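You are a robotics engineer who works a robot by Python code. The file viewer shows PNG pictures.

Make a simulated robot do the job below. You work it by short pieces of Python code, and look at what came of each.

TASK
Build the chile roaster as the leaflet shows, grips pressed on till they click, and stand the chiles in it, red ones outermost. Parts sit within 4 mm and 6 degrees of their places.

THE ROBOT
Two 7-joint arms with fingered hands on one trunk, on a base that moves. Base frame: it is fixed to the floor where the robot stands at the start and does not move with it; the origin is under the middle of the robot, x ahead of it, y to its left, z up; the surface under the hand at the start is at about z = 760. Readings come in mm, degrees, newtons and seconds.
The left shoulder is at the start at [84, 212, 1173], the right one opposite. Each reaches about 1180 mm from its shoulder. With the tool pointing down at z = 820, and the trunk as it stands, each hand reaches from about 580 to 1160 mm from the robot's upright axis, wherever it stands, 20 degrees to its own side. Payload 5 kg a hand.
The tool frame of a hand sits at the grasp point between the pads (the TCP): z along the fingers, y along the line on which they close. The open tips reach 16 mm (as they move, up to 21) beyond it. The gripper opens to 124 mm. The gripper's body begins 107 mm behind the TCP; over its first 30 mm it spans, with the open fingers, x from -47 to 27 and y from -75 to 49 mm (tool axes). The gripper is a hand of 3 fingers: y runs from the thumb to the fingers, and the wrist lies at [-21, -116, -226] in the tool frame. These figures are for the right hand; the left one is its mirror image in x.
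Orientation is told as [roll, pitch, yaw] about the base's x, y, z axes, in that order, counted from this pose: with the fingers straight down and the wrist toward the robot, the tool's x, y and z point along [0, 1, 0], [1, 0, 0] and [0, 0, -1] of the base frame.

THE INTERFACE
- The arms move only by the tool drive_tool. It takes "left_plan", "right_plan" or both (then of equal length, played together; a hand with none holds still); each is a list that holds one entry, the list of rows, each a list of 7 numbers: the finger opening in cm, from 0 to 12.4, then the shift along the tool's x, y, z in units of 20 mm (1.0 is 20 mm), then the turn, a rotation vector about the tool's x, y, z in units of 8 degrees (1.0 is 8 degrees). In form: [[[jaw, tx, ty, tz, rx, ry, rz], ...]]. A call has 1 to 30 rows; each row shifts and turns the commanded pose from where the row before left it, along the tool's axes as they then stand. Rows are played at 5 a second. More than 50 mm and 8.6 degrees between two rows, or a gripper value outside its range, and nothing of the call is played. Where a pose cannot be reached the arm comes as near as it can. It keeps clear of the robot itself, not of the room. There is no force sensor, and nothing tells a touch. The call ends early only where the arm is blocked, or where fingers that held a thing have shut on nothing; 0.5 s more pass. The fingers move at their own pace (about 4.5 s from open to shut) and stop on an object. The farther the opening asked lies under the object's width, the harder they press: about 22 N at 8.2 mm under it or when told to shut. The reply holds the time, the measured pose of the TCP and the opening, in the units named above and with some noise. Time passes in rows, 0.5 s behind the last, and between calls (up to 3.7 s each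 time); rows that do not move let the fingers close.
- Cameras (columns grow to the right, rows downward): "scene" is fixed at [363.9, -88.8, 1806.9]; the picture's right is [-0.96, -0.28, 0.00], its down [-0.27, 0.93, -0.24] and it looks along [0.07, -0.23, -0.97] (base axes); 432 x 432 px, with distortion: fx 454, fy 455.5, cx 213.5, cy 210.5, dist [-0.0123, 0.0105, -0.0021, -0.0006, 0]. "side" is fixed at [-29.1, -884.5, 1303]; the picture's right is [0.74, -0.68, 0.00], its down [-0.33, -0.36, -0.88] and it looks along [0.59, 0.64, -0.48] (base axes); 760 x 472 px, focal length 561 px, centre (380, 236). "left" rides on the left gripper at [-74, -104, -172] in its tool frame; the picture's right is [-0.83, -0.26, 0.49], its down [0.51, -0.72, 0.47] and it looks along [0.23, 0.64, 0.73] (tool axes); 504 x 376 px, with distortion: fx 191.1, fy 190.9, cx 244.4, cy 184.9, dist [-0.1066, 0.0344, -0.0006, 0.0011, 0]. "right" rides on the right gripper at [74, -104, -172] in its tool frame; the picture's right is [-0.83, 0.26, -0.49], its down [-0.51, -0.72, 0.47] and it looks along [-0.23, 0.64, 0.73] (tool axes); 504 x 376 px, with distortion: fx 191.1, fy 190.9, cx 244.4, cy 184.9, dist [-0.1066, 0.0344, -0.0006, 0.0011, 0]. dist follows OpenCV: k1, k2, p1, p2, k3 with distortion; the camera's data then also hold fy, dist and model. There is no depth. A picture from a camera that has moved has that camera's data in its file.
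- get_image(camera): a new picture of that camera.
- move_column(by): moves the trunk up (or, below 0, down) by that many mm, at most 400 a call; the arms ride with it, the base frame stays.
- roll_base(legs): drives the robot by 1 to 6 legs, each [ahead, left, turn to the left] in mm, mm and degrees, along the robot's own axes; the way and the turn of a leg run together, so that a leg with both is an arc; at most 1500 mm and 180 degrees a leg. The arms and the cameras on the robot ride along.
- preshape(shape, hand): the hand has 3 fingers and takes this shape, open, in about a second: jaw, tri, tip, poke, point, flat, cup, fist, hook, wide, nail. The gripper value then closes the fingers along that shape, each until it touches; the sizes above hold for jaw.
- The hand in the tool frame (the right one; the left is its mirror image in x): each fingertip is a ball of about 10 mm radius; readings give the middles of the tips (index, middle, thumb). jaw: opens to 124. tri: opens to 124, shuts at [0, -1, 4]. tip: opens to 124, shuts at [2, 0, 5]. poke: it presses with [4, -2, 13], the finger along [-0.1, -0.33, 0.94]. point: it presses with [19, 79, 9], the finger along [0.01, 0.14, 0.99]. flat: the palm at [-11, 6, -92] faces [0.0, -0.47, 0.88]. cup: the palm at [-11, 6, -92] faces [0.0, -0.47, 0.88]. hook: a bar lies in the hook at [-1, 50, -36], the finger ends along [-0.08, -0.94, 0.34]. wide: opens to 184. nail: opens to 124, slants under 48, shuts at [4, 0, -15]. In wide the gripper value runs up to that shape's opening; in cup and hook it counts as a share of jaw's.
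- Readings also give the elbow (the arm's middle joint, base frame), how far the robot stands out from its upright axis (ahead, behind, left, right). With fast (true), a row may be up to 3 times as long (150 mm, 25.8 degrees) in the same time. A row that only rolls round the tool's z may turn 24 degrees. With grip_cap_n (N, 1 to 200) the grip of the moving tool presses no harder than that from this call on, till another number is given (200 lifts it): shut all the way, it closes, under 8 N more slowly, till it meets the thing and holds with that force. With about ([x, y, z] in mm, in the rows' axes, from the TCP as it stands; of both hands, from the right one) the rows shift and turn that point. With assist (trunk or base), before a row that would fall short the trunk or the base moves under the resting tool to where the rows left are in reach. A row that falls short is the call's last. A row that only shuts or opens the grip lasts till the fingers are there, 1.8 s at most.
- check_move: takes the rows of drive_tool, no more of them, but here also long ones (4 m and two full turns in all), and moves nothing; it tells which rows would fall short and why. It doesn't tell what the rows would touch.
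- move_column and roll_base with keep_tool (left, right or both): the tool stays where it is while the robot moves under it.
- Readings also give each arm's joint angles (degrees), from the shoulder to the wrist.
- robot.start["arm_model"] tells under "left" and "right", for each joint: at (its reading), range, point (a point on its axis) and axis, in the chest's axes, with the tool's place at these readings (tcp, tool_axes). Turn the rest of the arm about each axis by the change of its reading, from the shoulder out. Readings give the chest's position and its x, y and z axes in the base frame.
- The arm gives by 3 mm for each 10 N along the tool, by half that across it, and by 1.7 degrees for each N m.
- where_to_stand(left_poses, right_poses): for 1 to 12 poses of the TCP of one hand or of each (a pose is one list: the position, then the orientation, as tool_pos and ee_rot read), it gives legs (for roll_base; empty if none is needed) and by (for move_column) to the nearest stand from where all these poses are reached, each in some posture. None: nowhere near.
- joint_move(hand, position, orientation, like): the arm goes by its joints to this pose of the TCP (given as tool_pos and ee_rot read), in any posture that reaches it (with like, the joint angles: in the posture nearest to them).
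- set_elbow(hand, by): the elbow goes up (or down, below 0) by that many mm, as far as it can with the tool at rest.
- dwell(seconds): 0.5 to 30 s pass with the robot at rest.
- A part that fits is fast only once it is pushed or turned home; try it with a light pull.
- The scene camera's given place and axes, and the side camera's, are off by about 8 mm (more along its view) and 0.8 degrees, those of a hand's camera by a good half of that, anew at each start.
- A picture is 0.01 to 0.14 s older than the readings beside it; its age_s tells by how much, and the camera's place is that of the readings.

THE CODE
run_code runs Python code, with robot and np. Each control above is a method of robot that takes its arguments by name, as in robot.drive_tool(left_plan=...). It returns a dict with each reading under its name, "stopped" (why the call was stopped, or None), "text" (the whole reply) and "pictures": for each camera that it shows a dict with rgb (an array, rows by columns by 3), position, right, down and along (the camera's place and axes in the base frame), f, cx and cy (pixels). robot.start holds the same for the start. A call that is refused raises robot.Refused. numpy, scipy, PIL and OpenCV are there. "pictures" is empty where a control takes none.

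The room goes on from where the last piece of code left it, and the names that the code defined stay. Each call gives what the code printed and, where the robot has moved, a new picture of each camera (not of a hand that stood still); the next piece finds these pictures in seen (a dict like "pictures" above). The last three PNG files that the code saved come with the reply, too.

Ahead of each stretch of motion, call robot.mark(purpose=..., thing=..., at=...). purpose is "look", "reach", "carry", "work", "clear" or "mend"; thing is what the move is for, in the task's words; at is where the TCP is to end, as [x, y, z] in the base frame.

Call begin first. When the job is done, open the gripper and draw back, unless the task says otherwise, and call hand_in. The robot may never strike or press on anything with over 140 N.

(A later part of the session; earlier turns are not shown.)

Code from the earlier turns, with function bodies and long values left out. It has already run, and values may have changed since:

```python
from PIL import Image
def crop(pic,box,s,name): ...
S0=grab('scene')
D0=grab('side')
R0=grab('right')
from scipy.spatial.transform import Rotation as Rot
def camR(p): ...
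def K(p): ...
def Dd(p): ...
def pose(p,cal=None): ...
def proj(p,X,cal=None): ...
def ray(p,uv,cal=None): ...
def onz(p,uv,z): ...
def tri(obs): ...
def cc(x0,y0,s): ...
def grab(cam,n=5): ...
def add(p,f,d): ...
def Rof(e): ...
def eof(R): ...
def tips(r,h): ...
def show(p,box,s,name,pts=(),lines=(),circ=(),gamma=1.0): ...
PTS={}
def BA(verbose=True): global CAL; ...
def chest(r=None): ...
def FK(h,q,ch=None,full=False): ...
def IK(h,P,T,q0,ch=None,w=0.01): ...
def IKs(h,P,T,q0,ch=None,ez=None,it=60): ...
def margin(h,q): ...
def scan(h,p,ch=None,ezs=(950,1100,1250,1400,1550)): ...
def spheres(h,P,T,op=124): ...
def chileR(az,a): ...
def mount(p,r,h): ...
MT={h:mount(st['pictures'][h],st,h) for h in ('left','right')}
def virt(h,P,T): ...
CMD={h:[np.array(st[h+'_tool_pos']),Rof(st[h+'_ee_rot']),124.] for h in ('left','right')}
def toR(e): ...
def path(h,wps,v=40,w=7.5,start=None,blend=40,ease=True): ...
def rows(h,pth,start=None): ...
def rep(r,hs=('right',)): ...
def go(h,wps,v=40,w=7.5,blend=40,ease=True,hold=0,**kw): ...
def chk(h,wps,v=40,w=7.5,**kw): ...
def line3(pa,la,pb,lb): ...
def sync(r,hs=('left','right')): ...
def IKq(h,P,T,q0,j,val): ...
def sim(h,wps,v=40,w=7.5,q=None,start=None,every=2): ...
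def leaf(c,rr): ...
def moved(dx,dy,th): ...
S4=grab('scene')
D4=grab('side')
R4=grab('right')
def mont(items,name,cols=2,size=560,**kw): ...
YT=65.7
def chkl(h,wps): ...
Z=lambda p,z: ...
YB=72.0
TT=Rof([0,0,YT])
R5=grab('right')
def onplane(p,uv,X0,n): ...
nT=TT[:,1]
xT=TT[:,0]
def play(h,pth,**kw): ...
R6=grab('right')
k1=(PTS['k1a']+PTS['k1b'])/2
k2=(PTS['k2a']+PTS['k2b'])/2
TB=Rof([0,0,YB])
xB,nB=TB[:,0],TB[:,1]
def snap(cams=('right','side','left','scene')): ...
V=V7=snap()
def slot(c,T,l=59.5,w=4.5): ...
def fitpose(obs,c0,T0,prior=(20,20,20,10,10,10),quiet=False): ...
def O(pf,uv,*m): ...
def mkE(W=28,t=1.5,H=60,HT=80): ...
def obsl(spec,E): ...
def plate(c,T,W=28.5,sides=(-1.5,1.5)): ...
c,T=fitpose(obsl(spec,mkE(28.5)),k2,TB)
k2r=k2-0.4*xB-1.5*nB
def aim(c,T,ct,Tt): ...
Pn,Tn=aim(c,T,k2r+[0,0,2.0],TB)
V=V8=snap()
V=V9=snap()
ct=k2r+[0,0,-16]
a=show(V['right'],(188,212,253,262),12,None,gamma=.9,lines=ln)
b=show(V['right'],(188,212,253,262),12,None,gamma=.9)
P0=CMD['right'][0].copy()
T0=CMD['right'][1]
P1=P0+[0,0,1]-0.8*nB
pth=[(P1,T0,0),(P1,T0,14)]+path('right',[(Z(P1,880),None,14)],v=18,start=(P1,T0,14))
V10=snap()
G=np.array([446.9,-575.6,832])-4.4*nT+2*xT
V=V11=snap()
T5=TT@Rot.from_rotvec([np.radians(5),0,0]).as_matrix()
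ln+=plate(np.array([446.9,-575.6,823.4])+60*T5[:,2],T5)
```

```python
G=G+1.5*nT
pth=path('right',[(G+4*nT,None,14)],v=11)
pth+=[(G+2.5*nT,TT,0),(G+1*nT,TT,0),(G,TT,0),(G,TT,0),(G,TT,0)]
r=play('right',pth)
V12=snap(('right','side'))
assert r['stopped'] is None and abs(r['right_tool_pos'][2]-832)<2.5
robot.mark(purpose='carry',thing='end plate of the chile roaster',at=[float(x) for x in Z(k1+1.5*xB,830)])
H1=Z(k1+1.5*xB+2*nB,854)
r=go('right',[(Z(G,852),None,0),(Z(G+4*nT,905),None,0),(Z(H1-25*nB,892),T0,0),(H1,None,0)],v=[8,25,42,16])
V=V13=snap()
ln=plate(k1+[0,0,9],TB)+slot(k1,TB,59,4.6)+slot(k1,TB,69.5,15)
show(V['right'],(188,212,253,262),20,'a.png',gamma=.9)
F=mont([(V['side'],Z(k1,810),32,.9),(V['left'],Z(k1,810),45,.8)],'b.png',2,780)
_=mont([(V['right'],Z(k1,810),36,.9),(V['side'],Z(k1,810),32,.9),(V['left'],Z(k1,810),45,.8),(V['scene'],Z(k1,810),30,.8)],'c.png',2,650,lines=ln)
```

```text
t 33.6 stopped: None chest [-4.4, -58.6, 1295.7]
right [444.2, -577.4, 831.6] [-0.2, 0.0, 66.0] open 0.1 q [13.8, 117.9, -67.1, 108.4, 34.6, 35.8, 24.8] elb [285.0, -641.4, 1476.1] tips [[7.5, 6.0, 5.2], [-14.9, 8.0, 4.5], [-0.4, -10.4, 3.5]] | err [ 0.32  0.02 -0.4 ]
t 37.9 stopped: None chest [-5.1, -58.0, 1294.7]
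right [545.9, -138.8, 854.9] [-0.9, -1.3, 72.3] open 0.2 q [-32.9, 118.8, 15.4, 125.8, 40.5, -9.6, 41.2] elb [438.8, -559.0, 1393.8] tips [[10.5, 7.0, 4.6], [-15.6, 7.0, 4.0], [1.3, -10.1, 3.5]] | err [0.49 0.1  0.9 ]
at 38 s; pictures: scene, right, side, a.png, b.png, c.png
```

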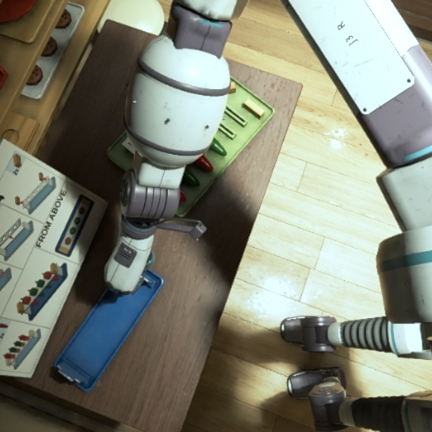

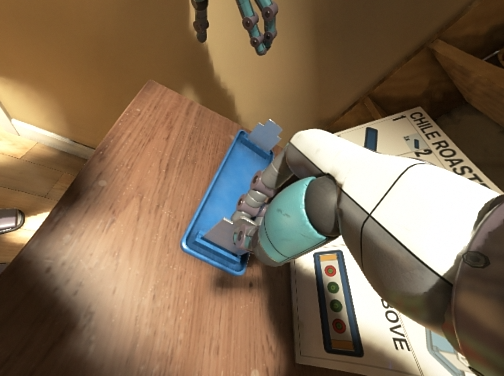

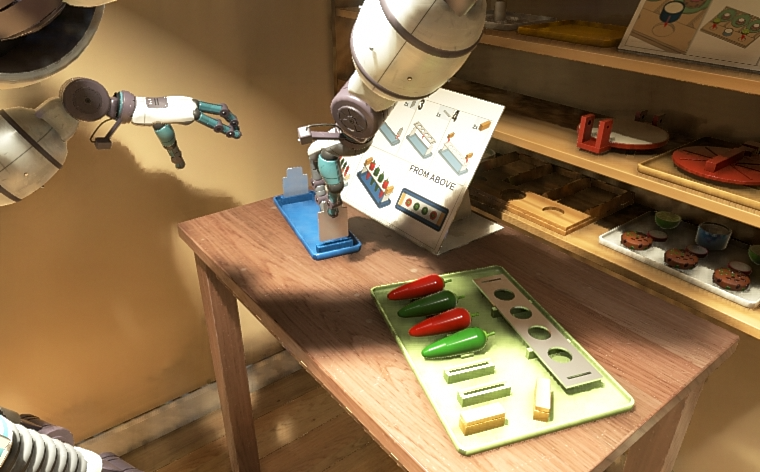

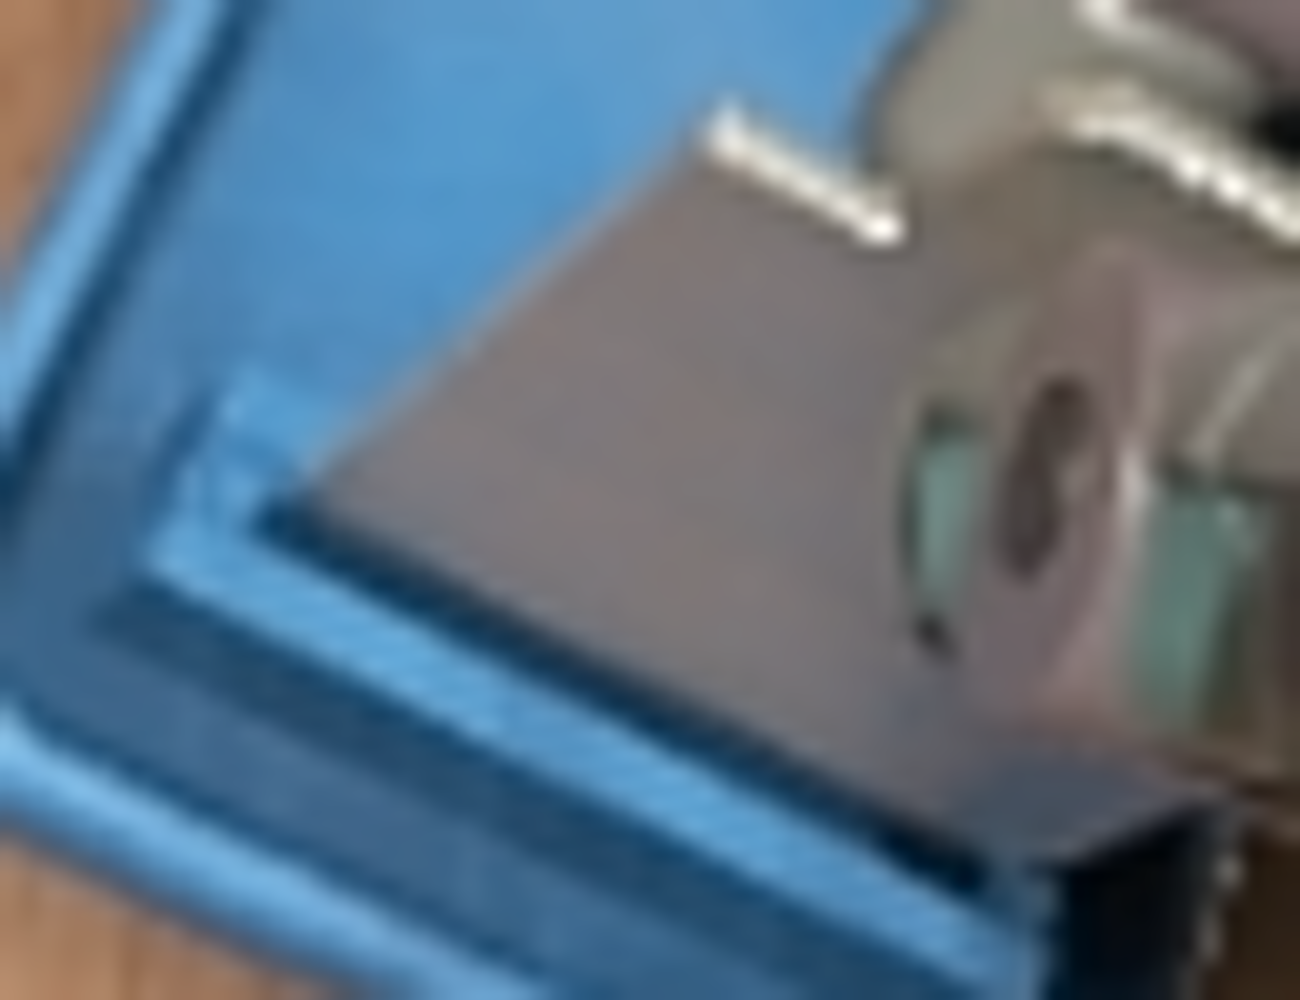

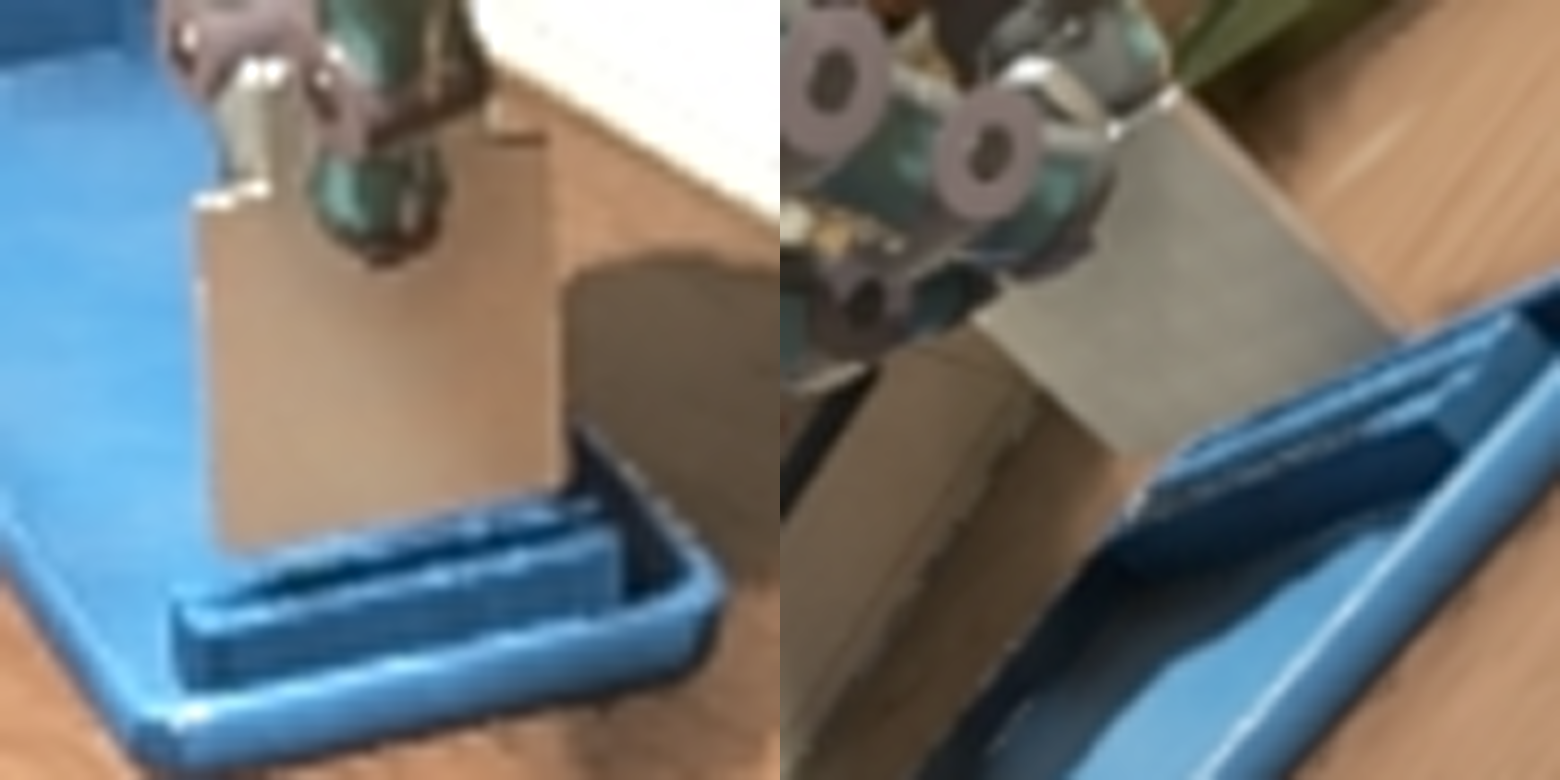

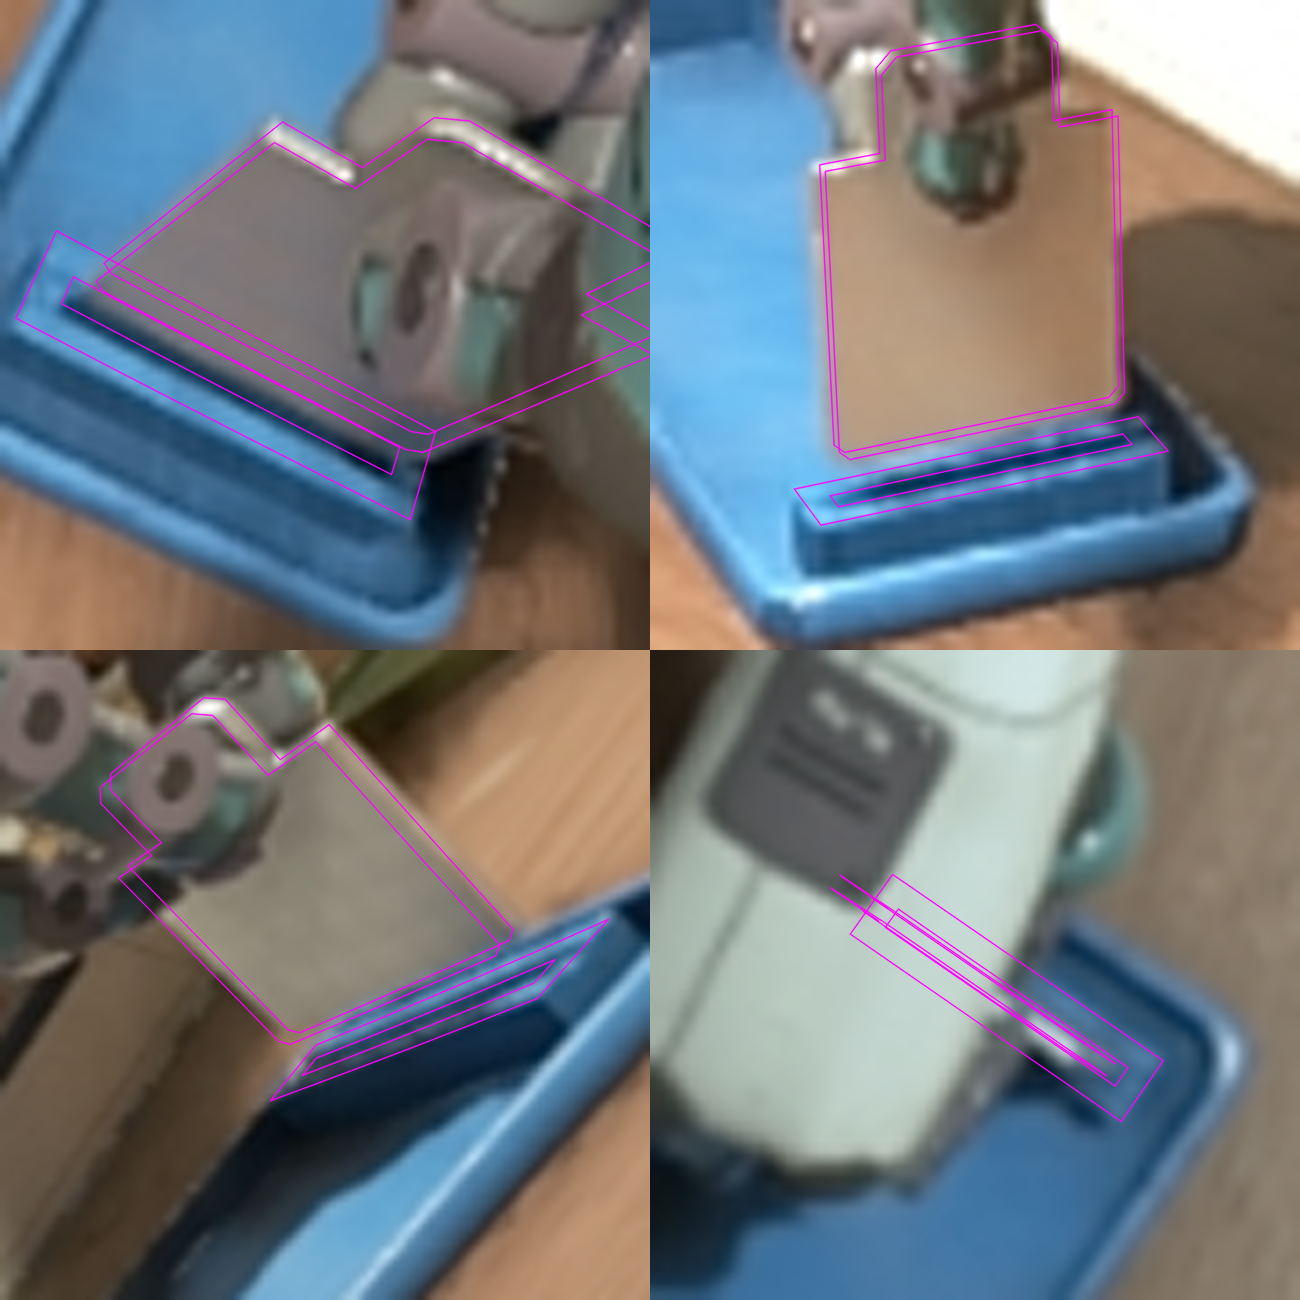

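```python
fr=(V['right'],cc(188,212,20))
spec=[(fr,dict(sa=[(708,127)],si=[(905,235)],bot=[(400,550),(700,703),(950,835)],an=[(400,430),(620,235)],bn=[(1150,820)],top=[(1190,165),(1280,215)])),
(F[0],dict(sa=[(193,203)],sb=[(548,138)],af=[(200,330),(210,500)],bn=[(562,310),(567,450)],bot=[(300,540),(520,495)])),
(F[1],dict(sa=[(1173,90)],an=[(1250,165),(1380,305)],bf=[(1000,345),(1090,432)],botf=[(1230,418),(1340,366)]))]
c,T=fitpose(obsl(spec,mkE(28.5)),k1,TB)
for nm,uv in dict(slot_na=(245,537),slot_nb=(975,900),slot_nm=(600,708),out_na=(142,568),out_n=(700,845),out_fa=(240,365)).items(): print(nm,TB.T@(onz(fr[0],fr[1](*uv),k1[2])-k1))
for i in range(3): print(robot.get_image(camera='right')['pictures']['right']['position'])
def tcp(p):
    a,b=MT['right'];T=camR(p)@b.T;return p['position']-T@a,T
for W in (V7,V8,V9,V10,V11,V13): print(tcp(W['right'])[0]-W['cmd'][0],np.array(W['r']['right_tool_pos'])-W['cmd'][0],eof(tcp(W['right'])[1])-eof(W['cmd'][1]))
```

```text
offset [ 0.04 -1.8  -9.4   1.08 -1.01  0.41] +- [0.36 0.26 0.31 0.35 0.42 0.47] 
 res [ 0.4  0.2 -0.1  0.1 -0.5 -0.3 -0.4  0.5  0.3 -0.  -0.4 -0.3  0.6  0.1  0.4 -0.4 -0.6 -0.9 -0.2 -0.4  0.3 -0.1  0.3  0.3 -0.7 -0.5 -0.6 -0.3 -0.4 -1. ]
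slot_na [29.46 -4.17  0.  ]
slot_nb [-28.81  -3.31   0.  ]
slot_nm [ 2.11 -3.3   0.  ]
out_na [34.86 -9.32  0.  ]
out_n [-8.02 -8.73  0.  ]
out_fa [34.64  6.43  0.  ]
[ 440.  -218.4 1022.9]
[ 440.  -218.4 1022.9]
[ 440.  -218.4 1022.9]
[-0.02  0.2  -0.43] [ 1.16 -0.42  1.2 ] [ 0.13 -0.18 -0.13]
[-1.78 -0.46 -1.64] [-0.99 -1.02 -0.49] [ 0.41 -0.02 -0.22]
[-1.72  1.29  0.37] [-0.31  0.13  1.41] [-0.1  -0.32 -0.14]
[-0.84  0.48 -1.93] [-0.46 -0.4   0.  ] [ 0.08 -0.29 -0.11]
[-1.05  1.86 -1.38] [-0.04 -0.08 -1.3 ] [-0.16 -0.17  0.24]
[-1.13  1.58  0.91] [0.49 0.1  0.9 ] [ 0.02 -0.42 -0.23]
at 38 s; pictures: none, as the robot has not moved
```

```python
k1r=k1+0.1*xB-0.9*nB
Pn,Tn=aim(c,T,k1r+[0,0,1.8],TB@Rot.from_rotvec(np.radians([0.3,-.3,0])).as_matrix());print(Pn,eof(Tn))
r=go('right',[(Pn+[0,0,2],Tn,0),(Pn,None,0)],v=3)
V=V14=snap()
ct=k1r+[0,0,1]
ln=plate(ct,TB)+slot(k1r,TB,59,4.6)+slot(k1r,TB,69.5,15)
a=show(V['right'],(188,212,253,262),12,None,gamma=.9,lines=ln);b=show(V['right'],(188,212,253,262),12,None,gamma=.9);Image.fromarray(np.hstack([b,a])).save('a.png')
F=mont([(V['side'],Z(k1,800),28,.9),(V['left'],Z(k1,795),36,.8)],'b.png',2,700)
```

```text
[ 546.11 -139.11  846.46] [-0.14 -1.74 73.01]
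t 38.8 stopped: None chest [-4.9, -58.0, 1294.6]
right [546.8, -139.0, 846.5] [-0.5, -2.0, 72.8] open 0.2 q [-34.4, 118.3, 15.9, 124.8, 39.9, -8.1, 40.8] elb [441.2, -561.2, 1386.4] tips [[10.5, 7.0, 4.6], [-15.6, 7.0, 4.0], [1.3, -10.1, 3.5]] | err [0.69 0.11 0.04]
at 39 s; pictures: scene, right, side, a.png, b.png
```

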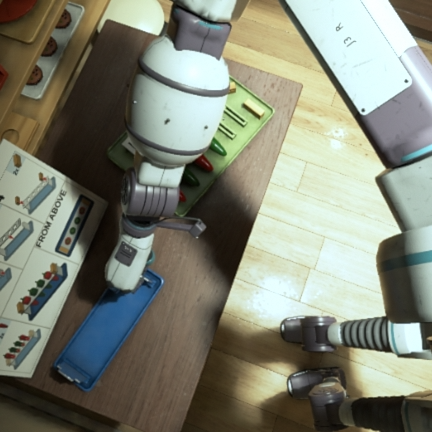

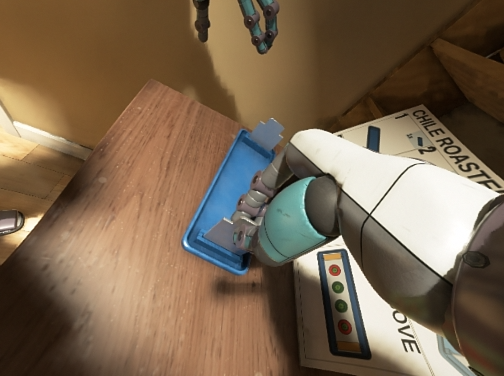

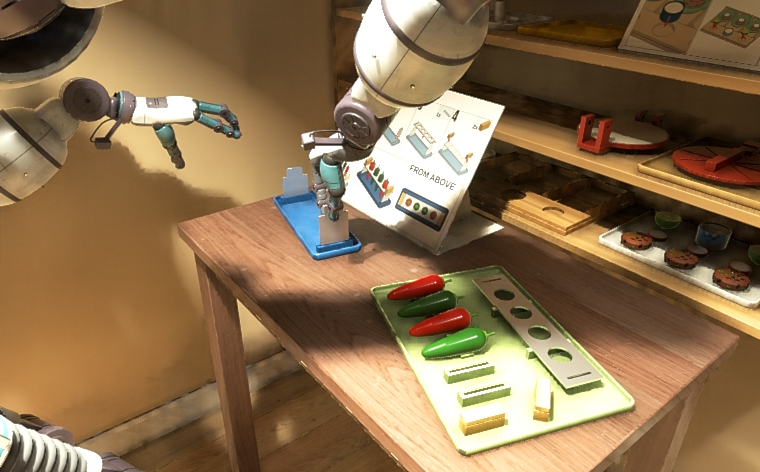

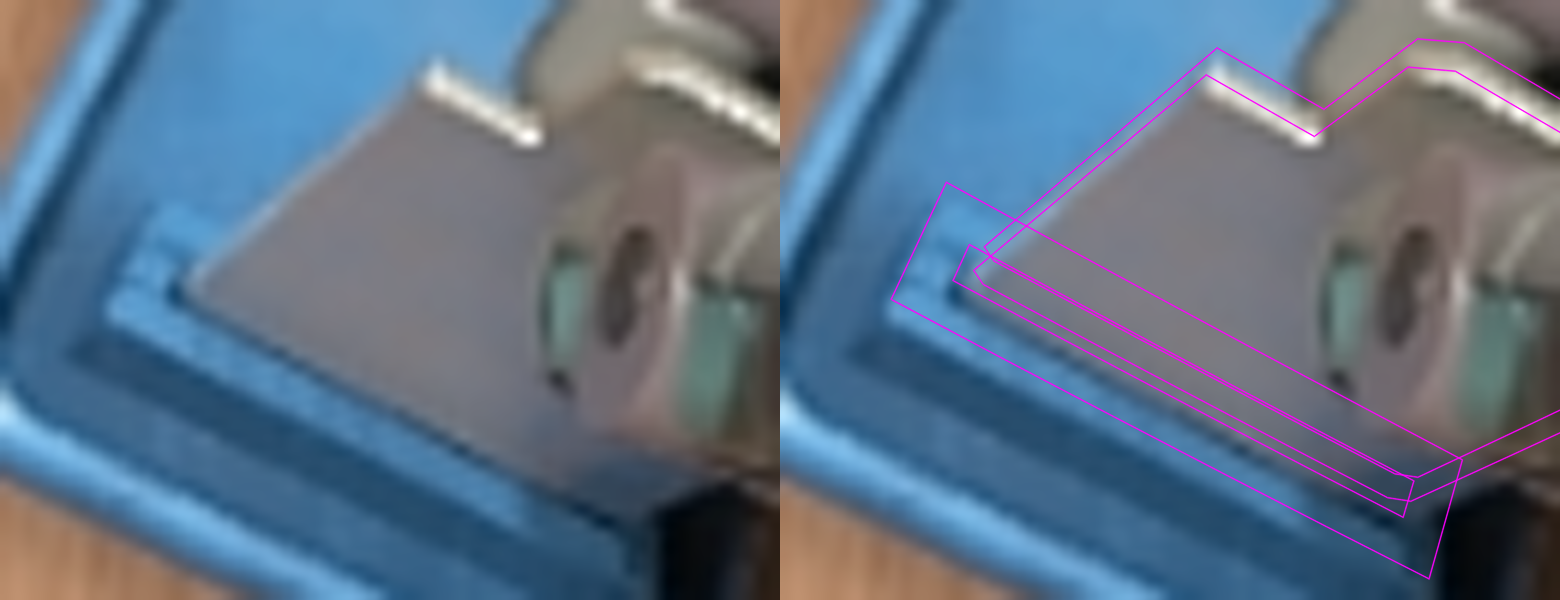

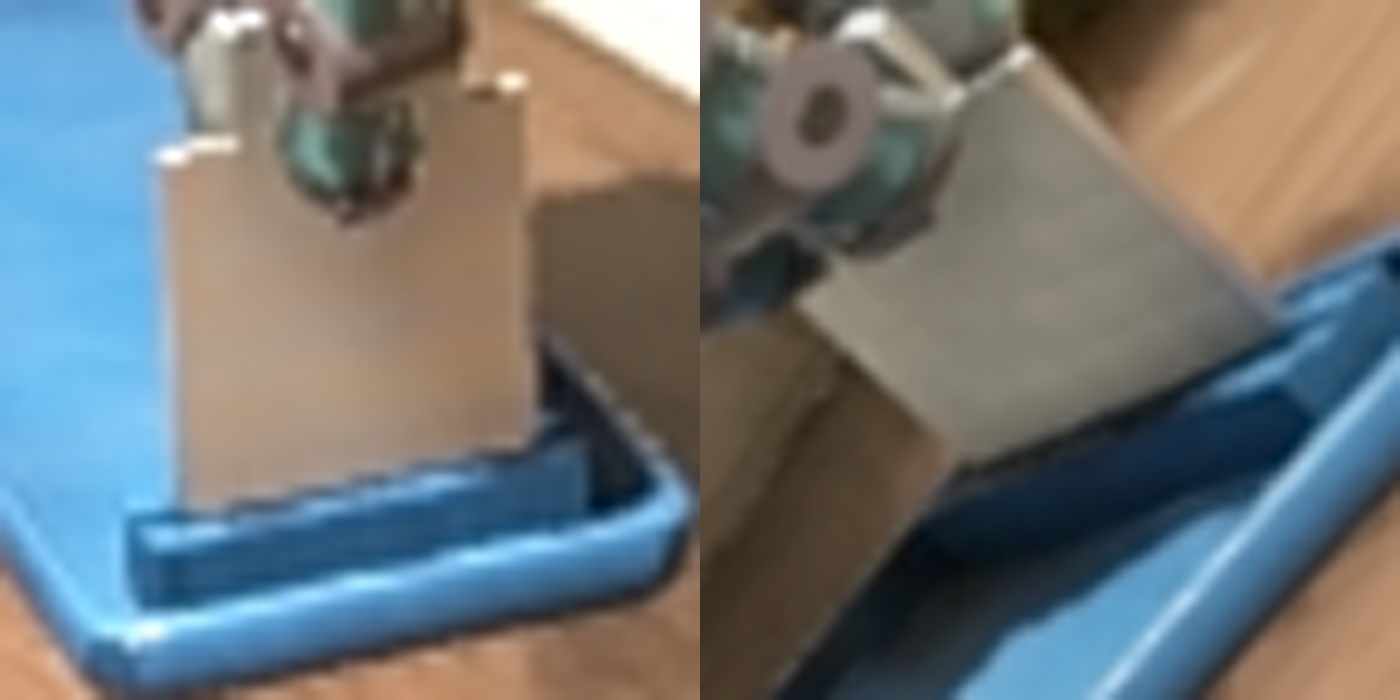

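```python
P0=CMD['right'][0]+0.6*nB
r=go('right',[(P0+[0,0,-.3],None,0),(P0+[0,0,-17.5],None,0)],v=[1,3],hold=1)
V=V15=snap()
ct=k1r+[0,0,-16]
ln=plate(ct,TB)+slot(k1r,TB,59,4.6)+slot(k1r,TB,69.5,15)
_=mont([(V['right'],Z(k1,805),36,.9),(V['side'],Z(k1,805),32,.9),(V['left'],Z(k1,805),45,.8),(V['scene'],Z(k1,810),30,.8)],'c.png',2,650,lines=ln)
```

```text
t 40.7 stopped: None chest [-5.3, -58.0, 1294.7]
right [545.8, -137.8, 829.2] [-0.5, -1.9, 72.8] open 0.4 q [-39.0, 117.4, 19.5, 123.6, 38.2, -8.9, 40.8] elb [444.9, -560.8, 1366.1] tips [[10.5, 7.0, 4.6], [-15.6, 7.0, 4.0], [1.3, -10.1, 3.5]] | err [-0.49  0.74  0.24]
at 41 s; pictures: scene, right, side, c.png
```

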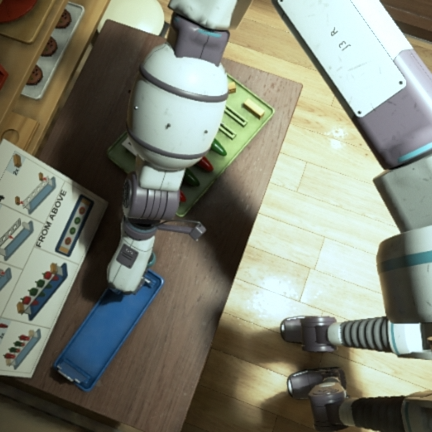

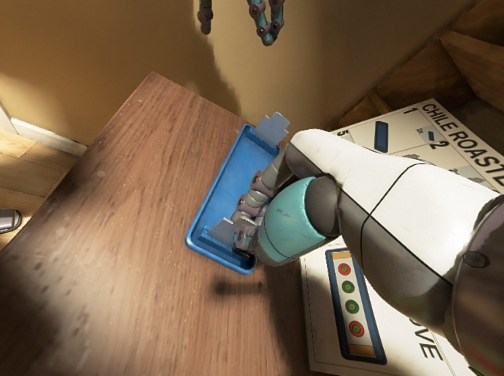

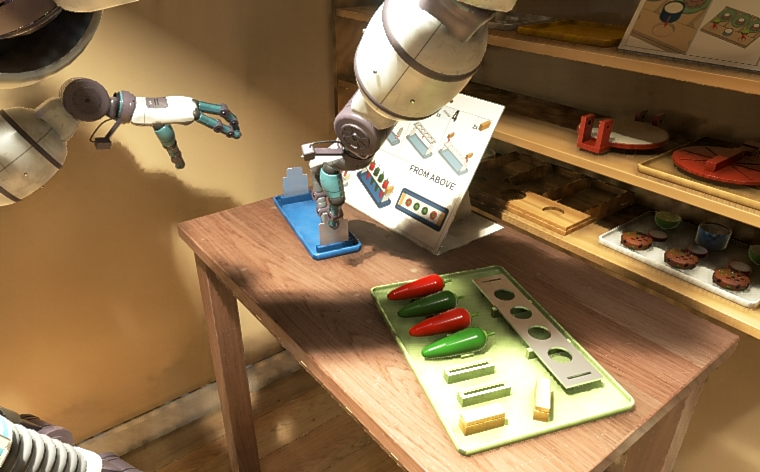

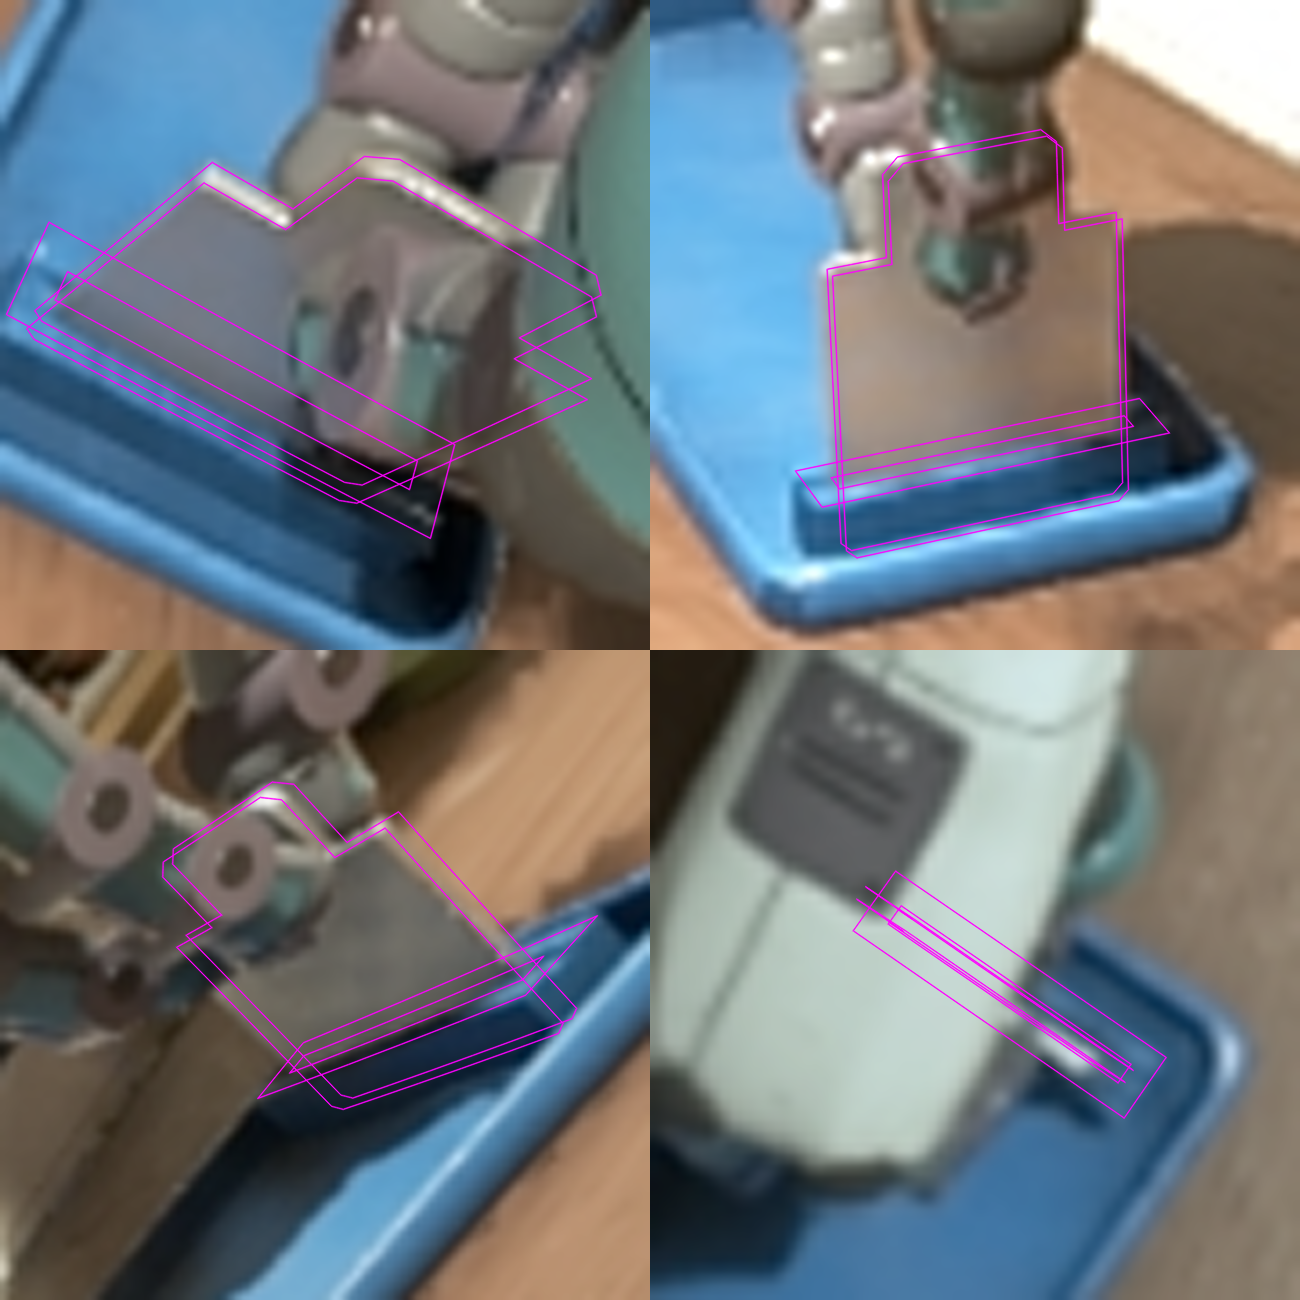

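```python
rc=(PTS['s1']+PTS['s2'])/2;print(rc,[TT.T@(PTS[k]-rc) for k in ['rA','rB','rC','rD','h1','h2','h3','h4','s1','s2']])
# rim corners
f1=cc(95,45,6);f2=cc(360,250,4);f3=cc(50,140,5);f4=cc(90,230,7)
print('rim corner',TT.T@(tri([(S0,f1(68,655)),(D0,f2(548,66)),(R0,f3(602,52)),(R4,f4(755,46))])-rc))
print('rim corner',TT.T@(tri([(S0,f1(634,62)),(D0,f2(1090,605))])-rc))
ln=[[rc-d*xT+[0,0,dz]+s*nT for s in (-130,130)] for d,dz in [(50,-9.5),(46,-17.5)]]
_=mont([(S4,rc-40*xT,25),(D4,rc-40*xT,35),(R0,rc-40*xT,25),(R4,rc-40*xT+100*nT,25),(R5,rc-40*xT-100*nT,25),(R6,rc-40*xT-100*nT,25)],'a.png',3,500,lines=ln)
```

```text
[ 606.77 -539.94  781.69] [array([ 27.64, 134.77,   0.27]), array([-28.66, 135.06,   0.28]), array([  29.17, -135.35,    0.22]), array([ -28.94, -134.87,    0.16]), array([-0.09, 77.97,  0.3 ]), array([ 0.1 , 26.03,  0.23]), array([  0.07, -26.05,   0.16]), array([ -0.06, -78.07,   0.17]), array([ -0.19, 122.33,  -0.06]), array([   0.19, -122.33,    0.06])]
rim corner [-43.85 176.74  11.65]
rim corner [ -44.28 -175.49   10.83]
at 41 s; pictures: a.png
```

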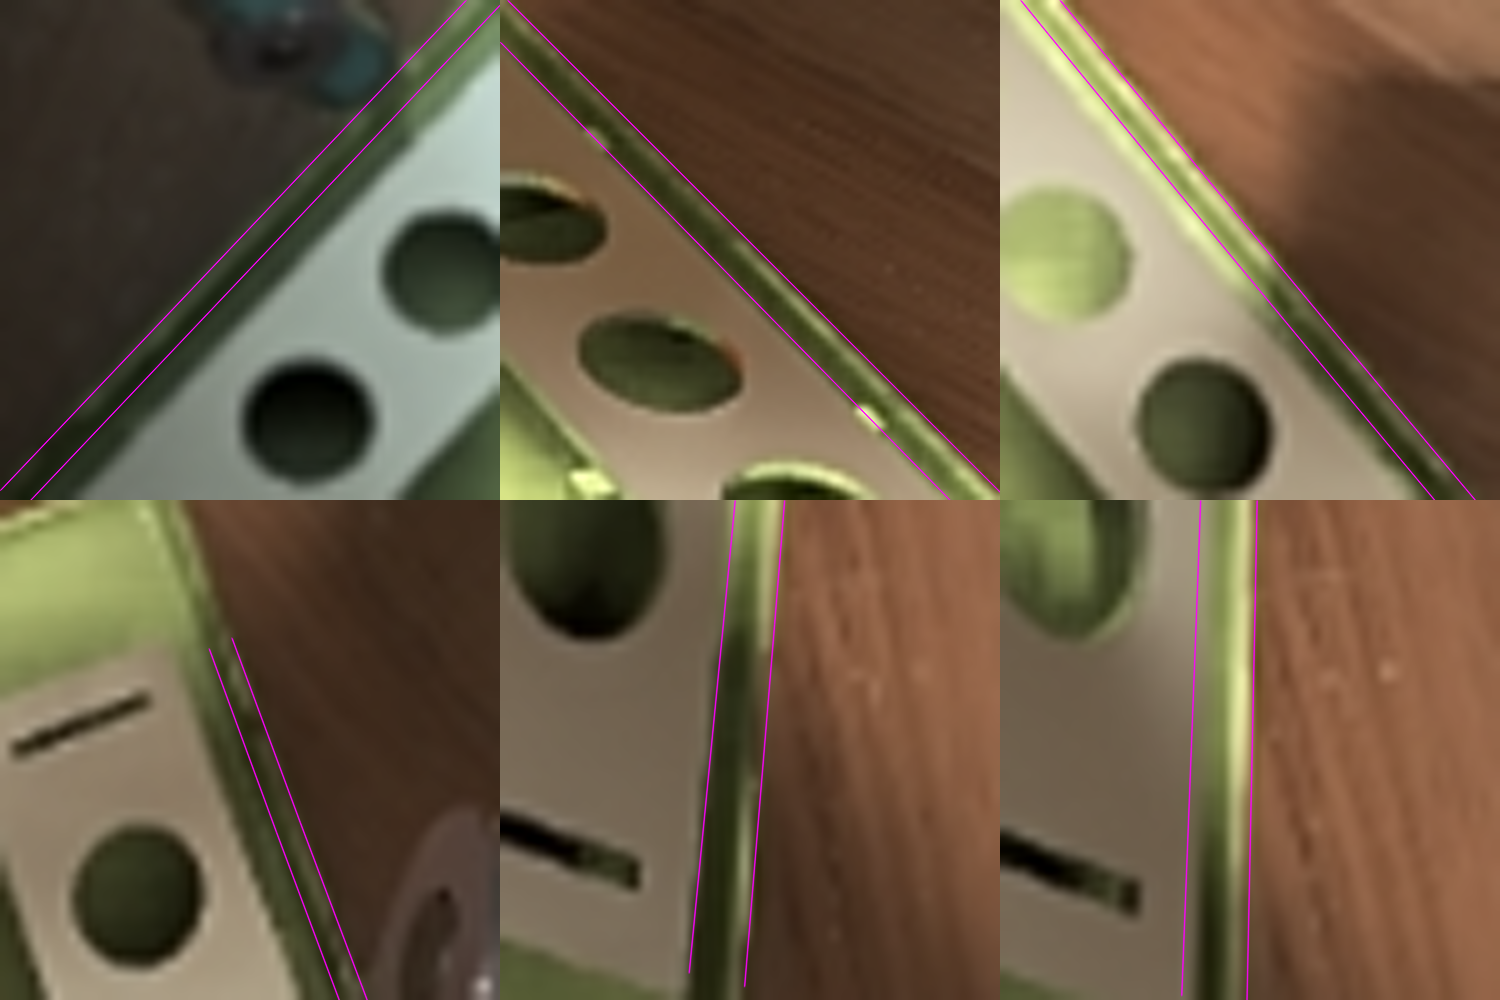

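```python
P0=CMD['right'][0].copy();T0=CMD['right'][1]
TR=Rof([0,0,YT-90]);G=Z(rc+2*nT,783.5)
chkl('right',[(Z(P0,880),None,14),(Z(G,850),TR,66),(G,None,66),(Z(G,880),None,66),([585,-25,880],[0,0,YB-90],66),([585,-25,820],None,66)])
robot.mark(purpose='clear',thing='end plate of the chile roaster',at=[float(x) for x in Z(P0,875)])
P1=P0+[0,0,-1.5]
pth=[(P1,T0,0),(P1,T0,14)]+path('right',[(Z(P1,875),None,14)],v=18,start=(P1,T0,14))
r=play('right',pth)
V16=snap()
robot.mark(purpose='reach',thing='rack of the chile roaster',at=[float(x) for x in G])
CMD['right'][2]=66
r=go('right',[(Z(G+25*nT,860),TR,66),(Z(G,803),None,66)],v=[36,22])
V=V17=snap()
def rackm(c,T,holes=True):
    """c: centre of the top face, T like TB (x across, y along, z down)"""
    L=slot(c,T,58,270)+slot(c+122.3*T[:,1],T,36,4.6)+slot(c-122.3*T[:,1],T,36,4.6)
    if holes: L+=[[c+T[:,1]*(s+15*np.cos(a))+T[:,0]*15*np.sin(a) for a in np.linspace(0,2*np.pi,25)] for s in (-78,-26,26,78)]
    return L
show(V['right'],(90,130,350,330),5,'a.png',lines=rackm(rc,TT),circ=[(X,10) for X in tips(r,'right')])
ln=plate(k1r+[0,0,-16],TB)+plate(k2r+[0,0,-16],TB)
_=mont([(V16['right'],Z(k1,810),36,.9),(V['left'],Z(k1,810),42,.8),(V['scene'],Z(k1,810),22,.8),(V16['right'],Z(k2,810),26,.9),(V['left'],Z(k2,810),28,1.2),(V['scene'],Z(k2,810),22,.8)],'b.png',3,520,lines=ln)
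```

```text
every row is in reach
right fingertips at the last pose, as now bent (base frame): [[595.0, -17.0, 816.0], [587.0, -42.0, 817.0], [576.0, -21.0, 818.0]]
t 43.1 stopped: None chest [-5.3, -57.9, 1294.7]
right [545.8, -136.9, 875.9] [-0.5, -2.1, 72.8] open 13.5 q [-28.0, 120.4, 11.4, 126.5, 42.5, -7.0, 41.1] elb [435.6, -552.8, 1417.5] tips [[9.1, 17.3, 4.3], [-15.9, 16.3, 5.2], [-0.2, -18.4, 4.3]] | err [-0.49  1.64  0.9 ]
t 46.9 stopped: None chest [-5.0, -58.0, 1294.4]
right [607.5, -537.6, 802.2] [0.2, 0.0, -24.3] open 64.0 q [28.8, 103.0, -55.2, 116.4, 21.4, -41.9, 114.3] elb [267.6, -686.3, 1366.7] tips [[9.1, 42.0, 5.0], [-16.4, 42.5, 4.4], [0.8, -44.2, 3.2]] | err [-0.09  0.51 -0.8 ]
at 47 s; pictures: scene, right, side, a.png, b.png
```

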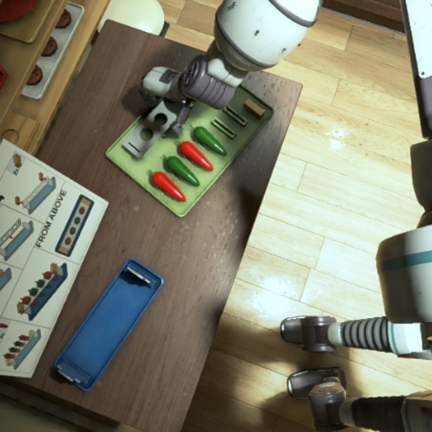

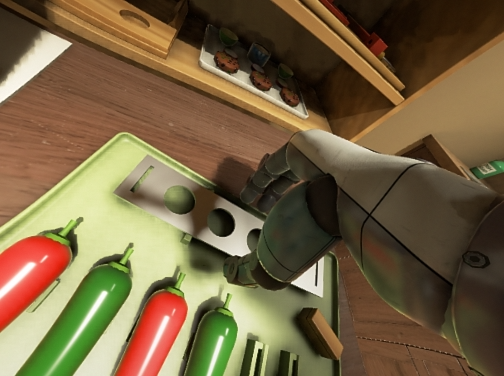

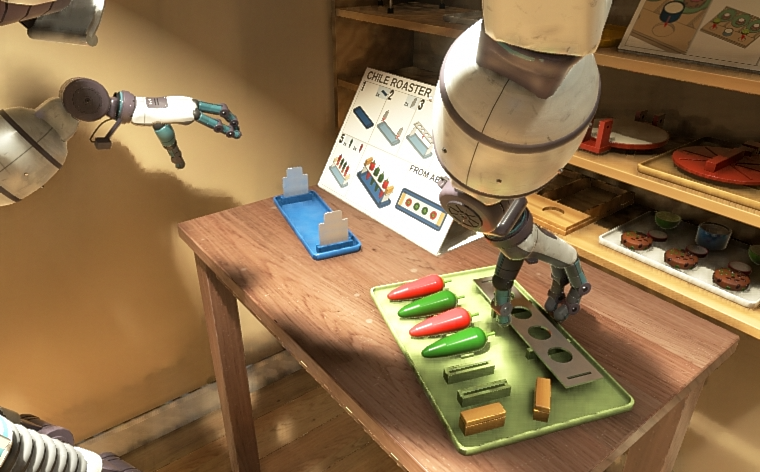

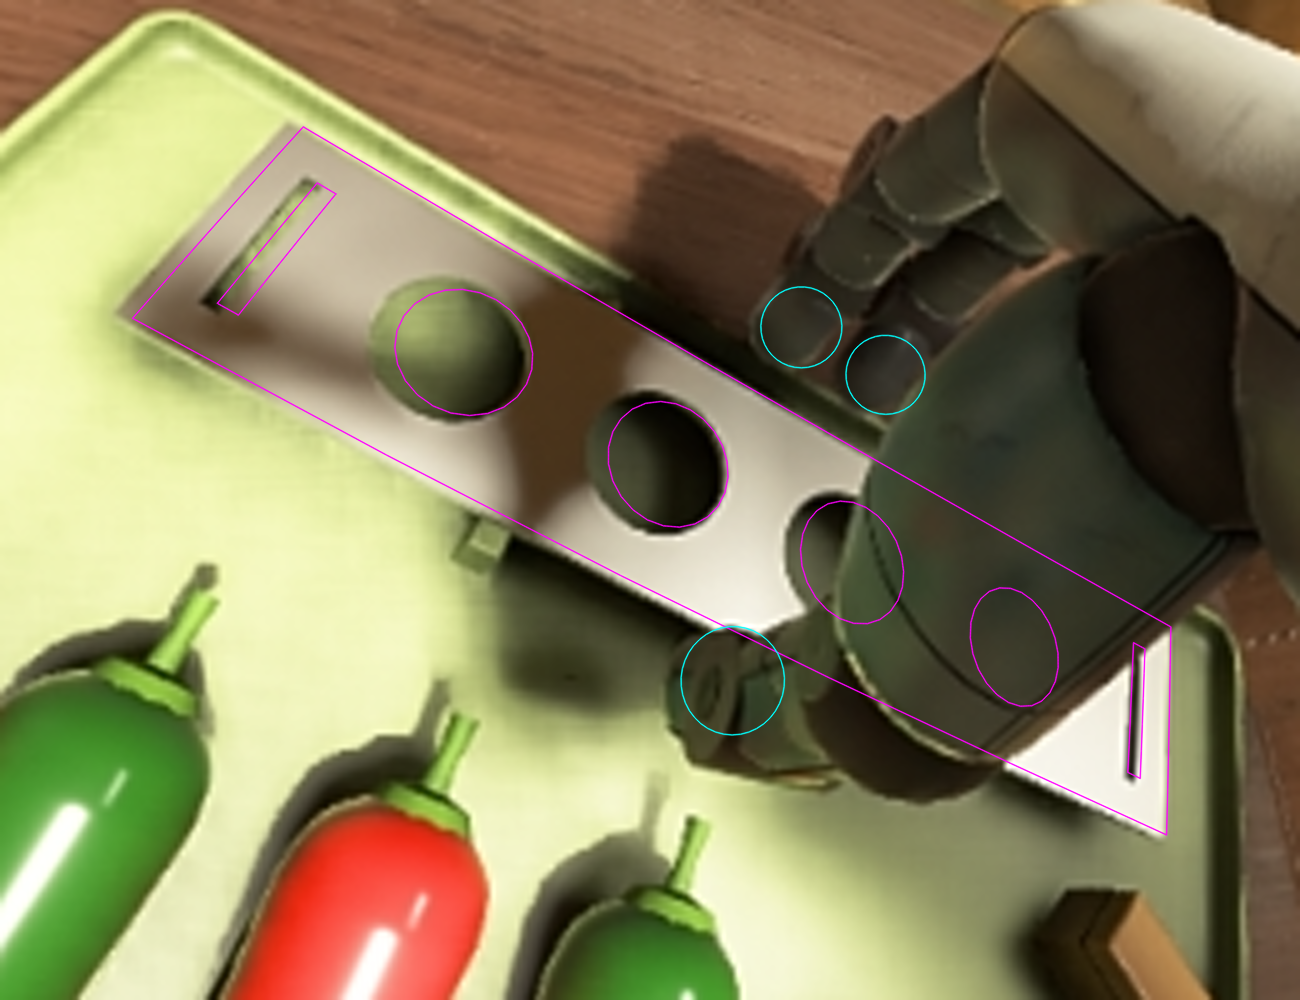

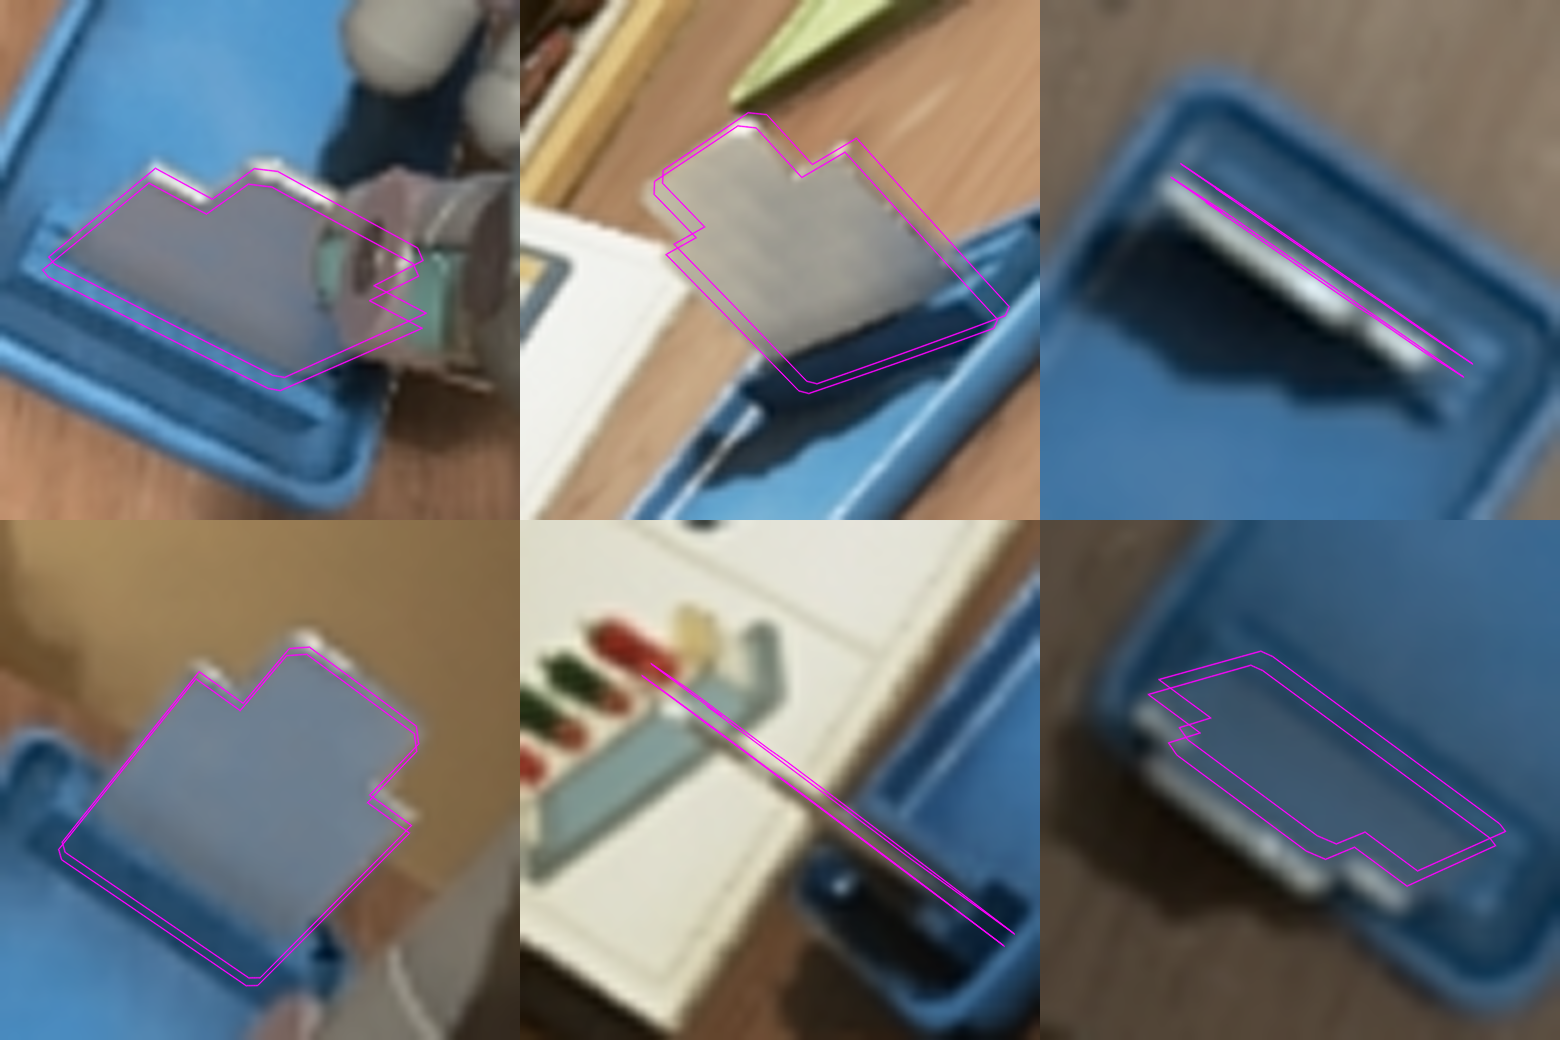

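```python
t1=Z(k1r+4*nB,835);t2=Z(k2r+4*nB,835)
Fa=mont([(V['right'],PTS['s1'],26,1),(V['right'],PTS['s2'],26,1),(V['right'],PTS['h1'],20,1),(V['right'],PTS['h2'],20,1)],'a.png',2,600)
Fb=mont([(V16['right'],t1,28,.9),(V['left'],t1,24,1),(V['scene'],t1,16,1),(V['side'],t1,20,1),(V16['left'],t1,24,1),(V16['side'],t1,20,1)],'b.png',3,520)
Fc=mont([(V16['right'],t2,18,.9),(V15['right'],t2,18,1),(V['scene'],t2,16,1),(V['side'],t2,20,1),(V10['right'],t2,28,1),(V10['left'],t2,18,1)],'c.png',3,520)
```

```text
at 47 s; pictures: a.png, b.png, c.png
```

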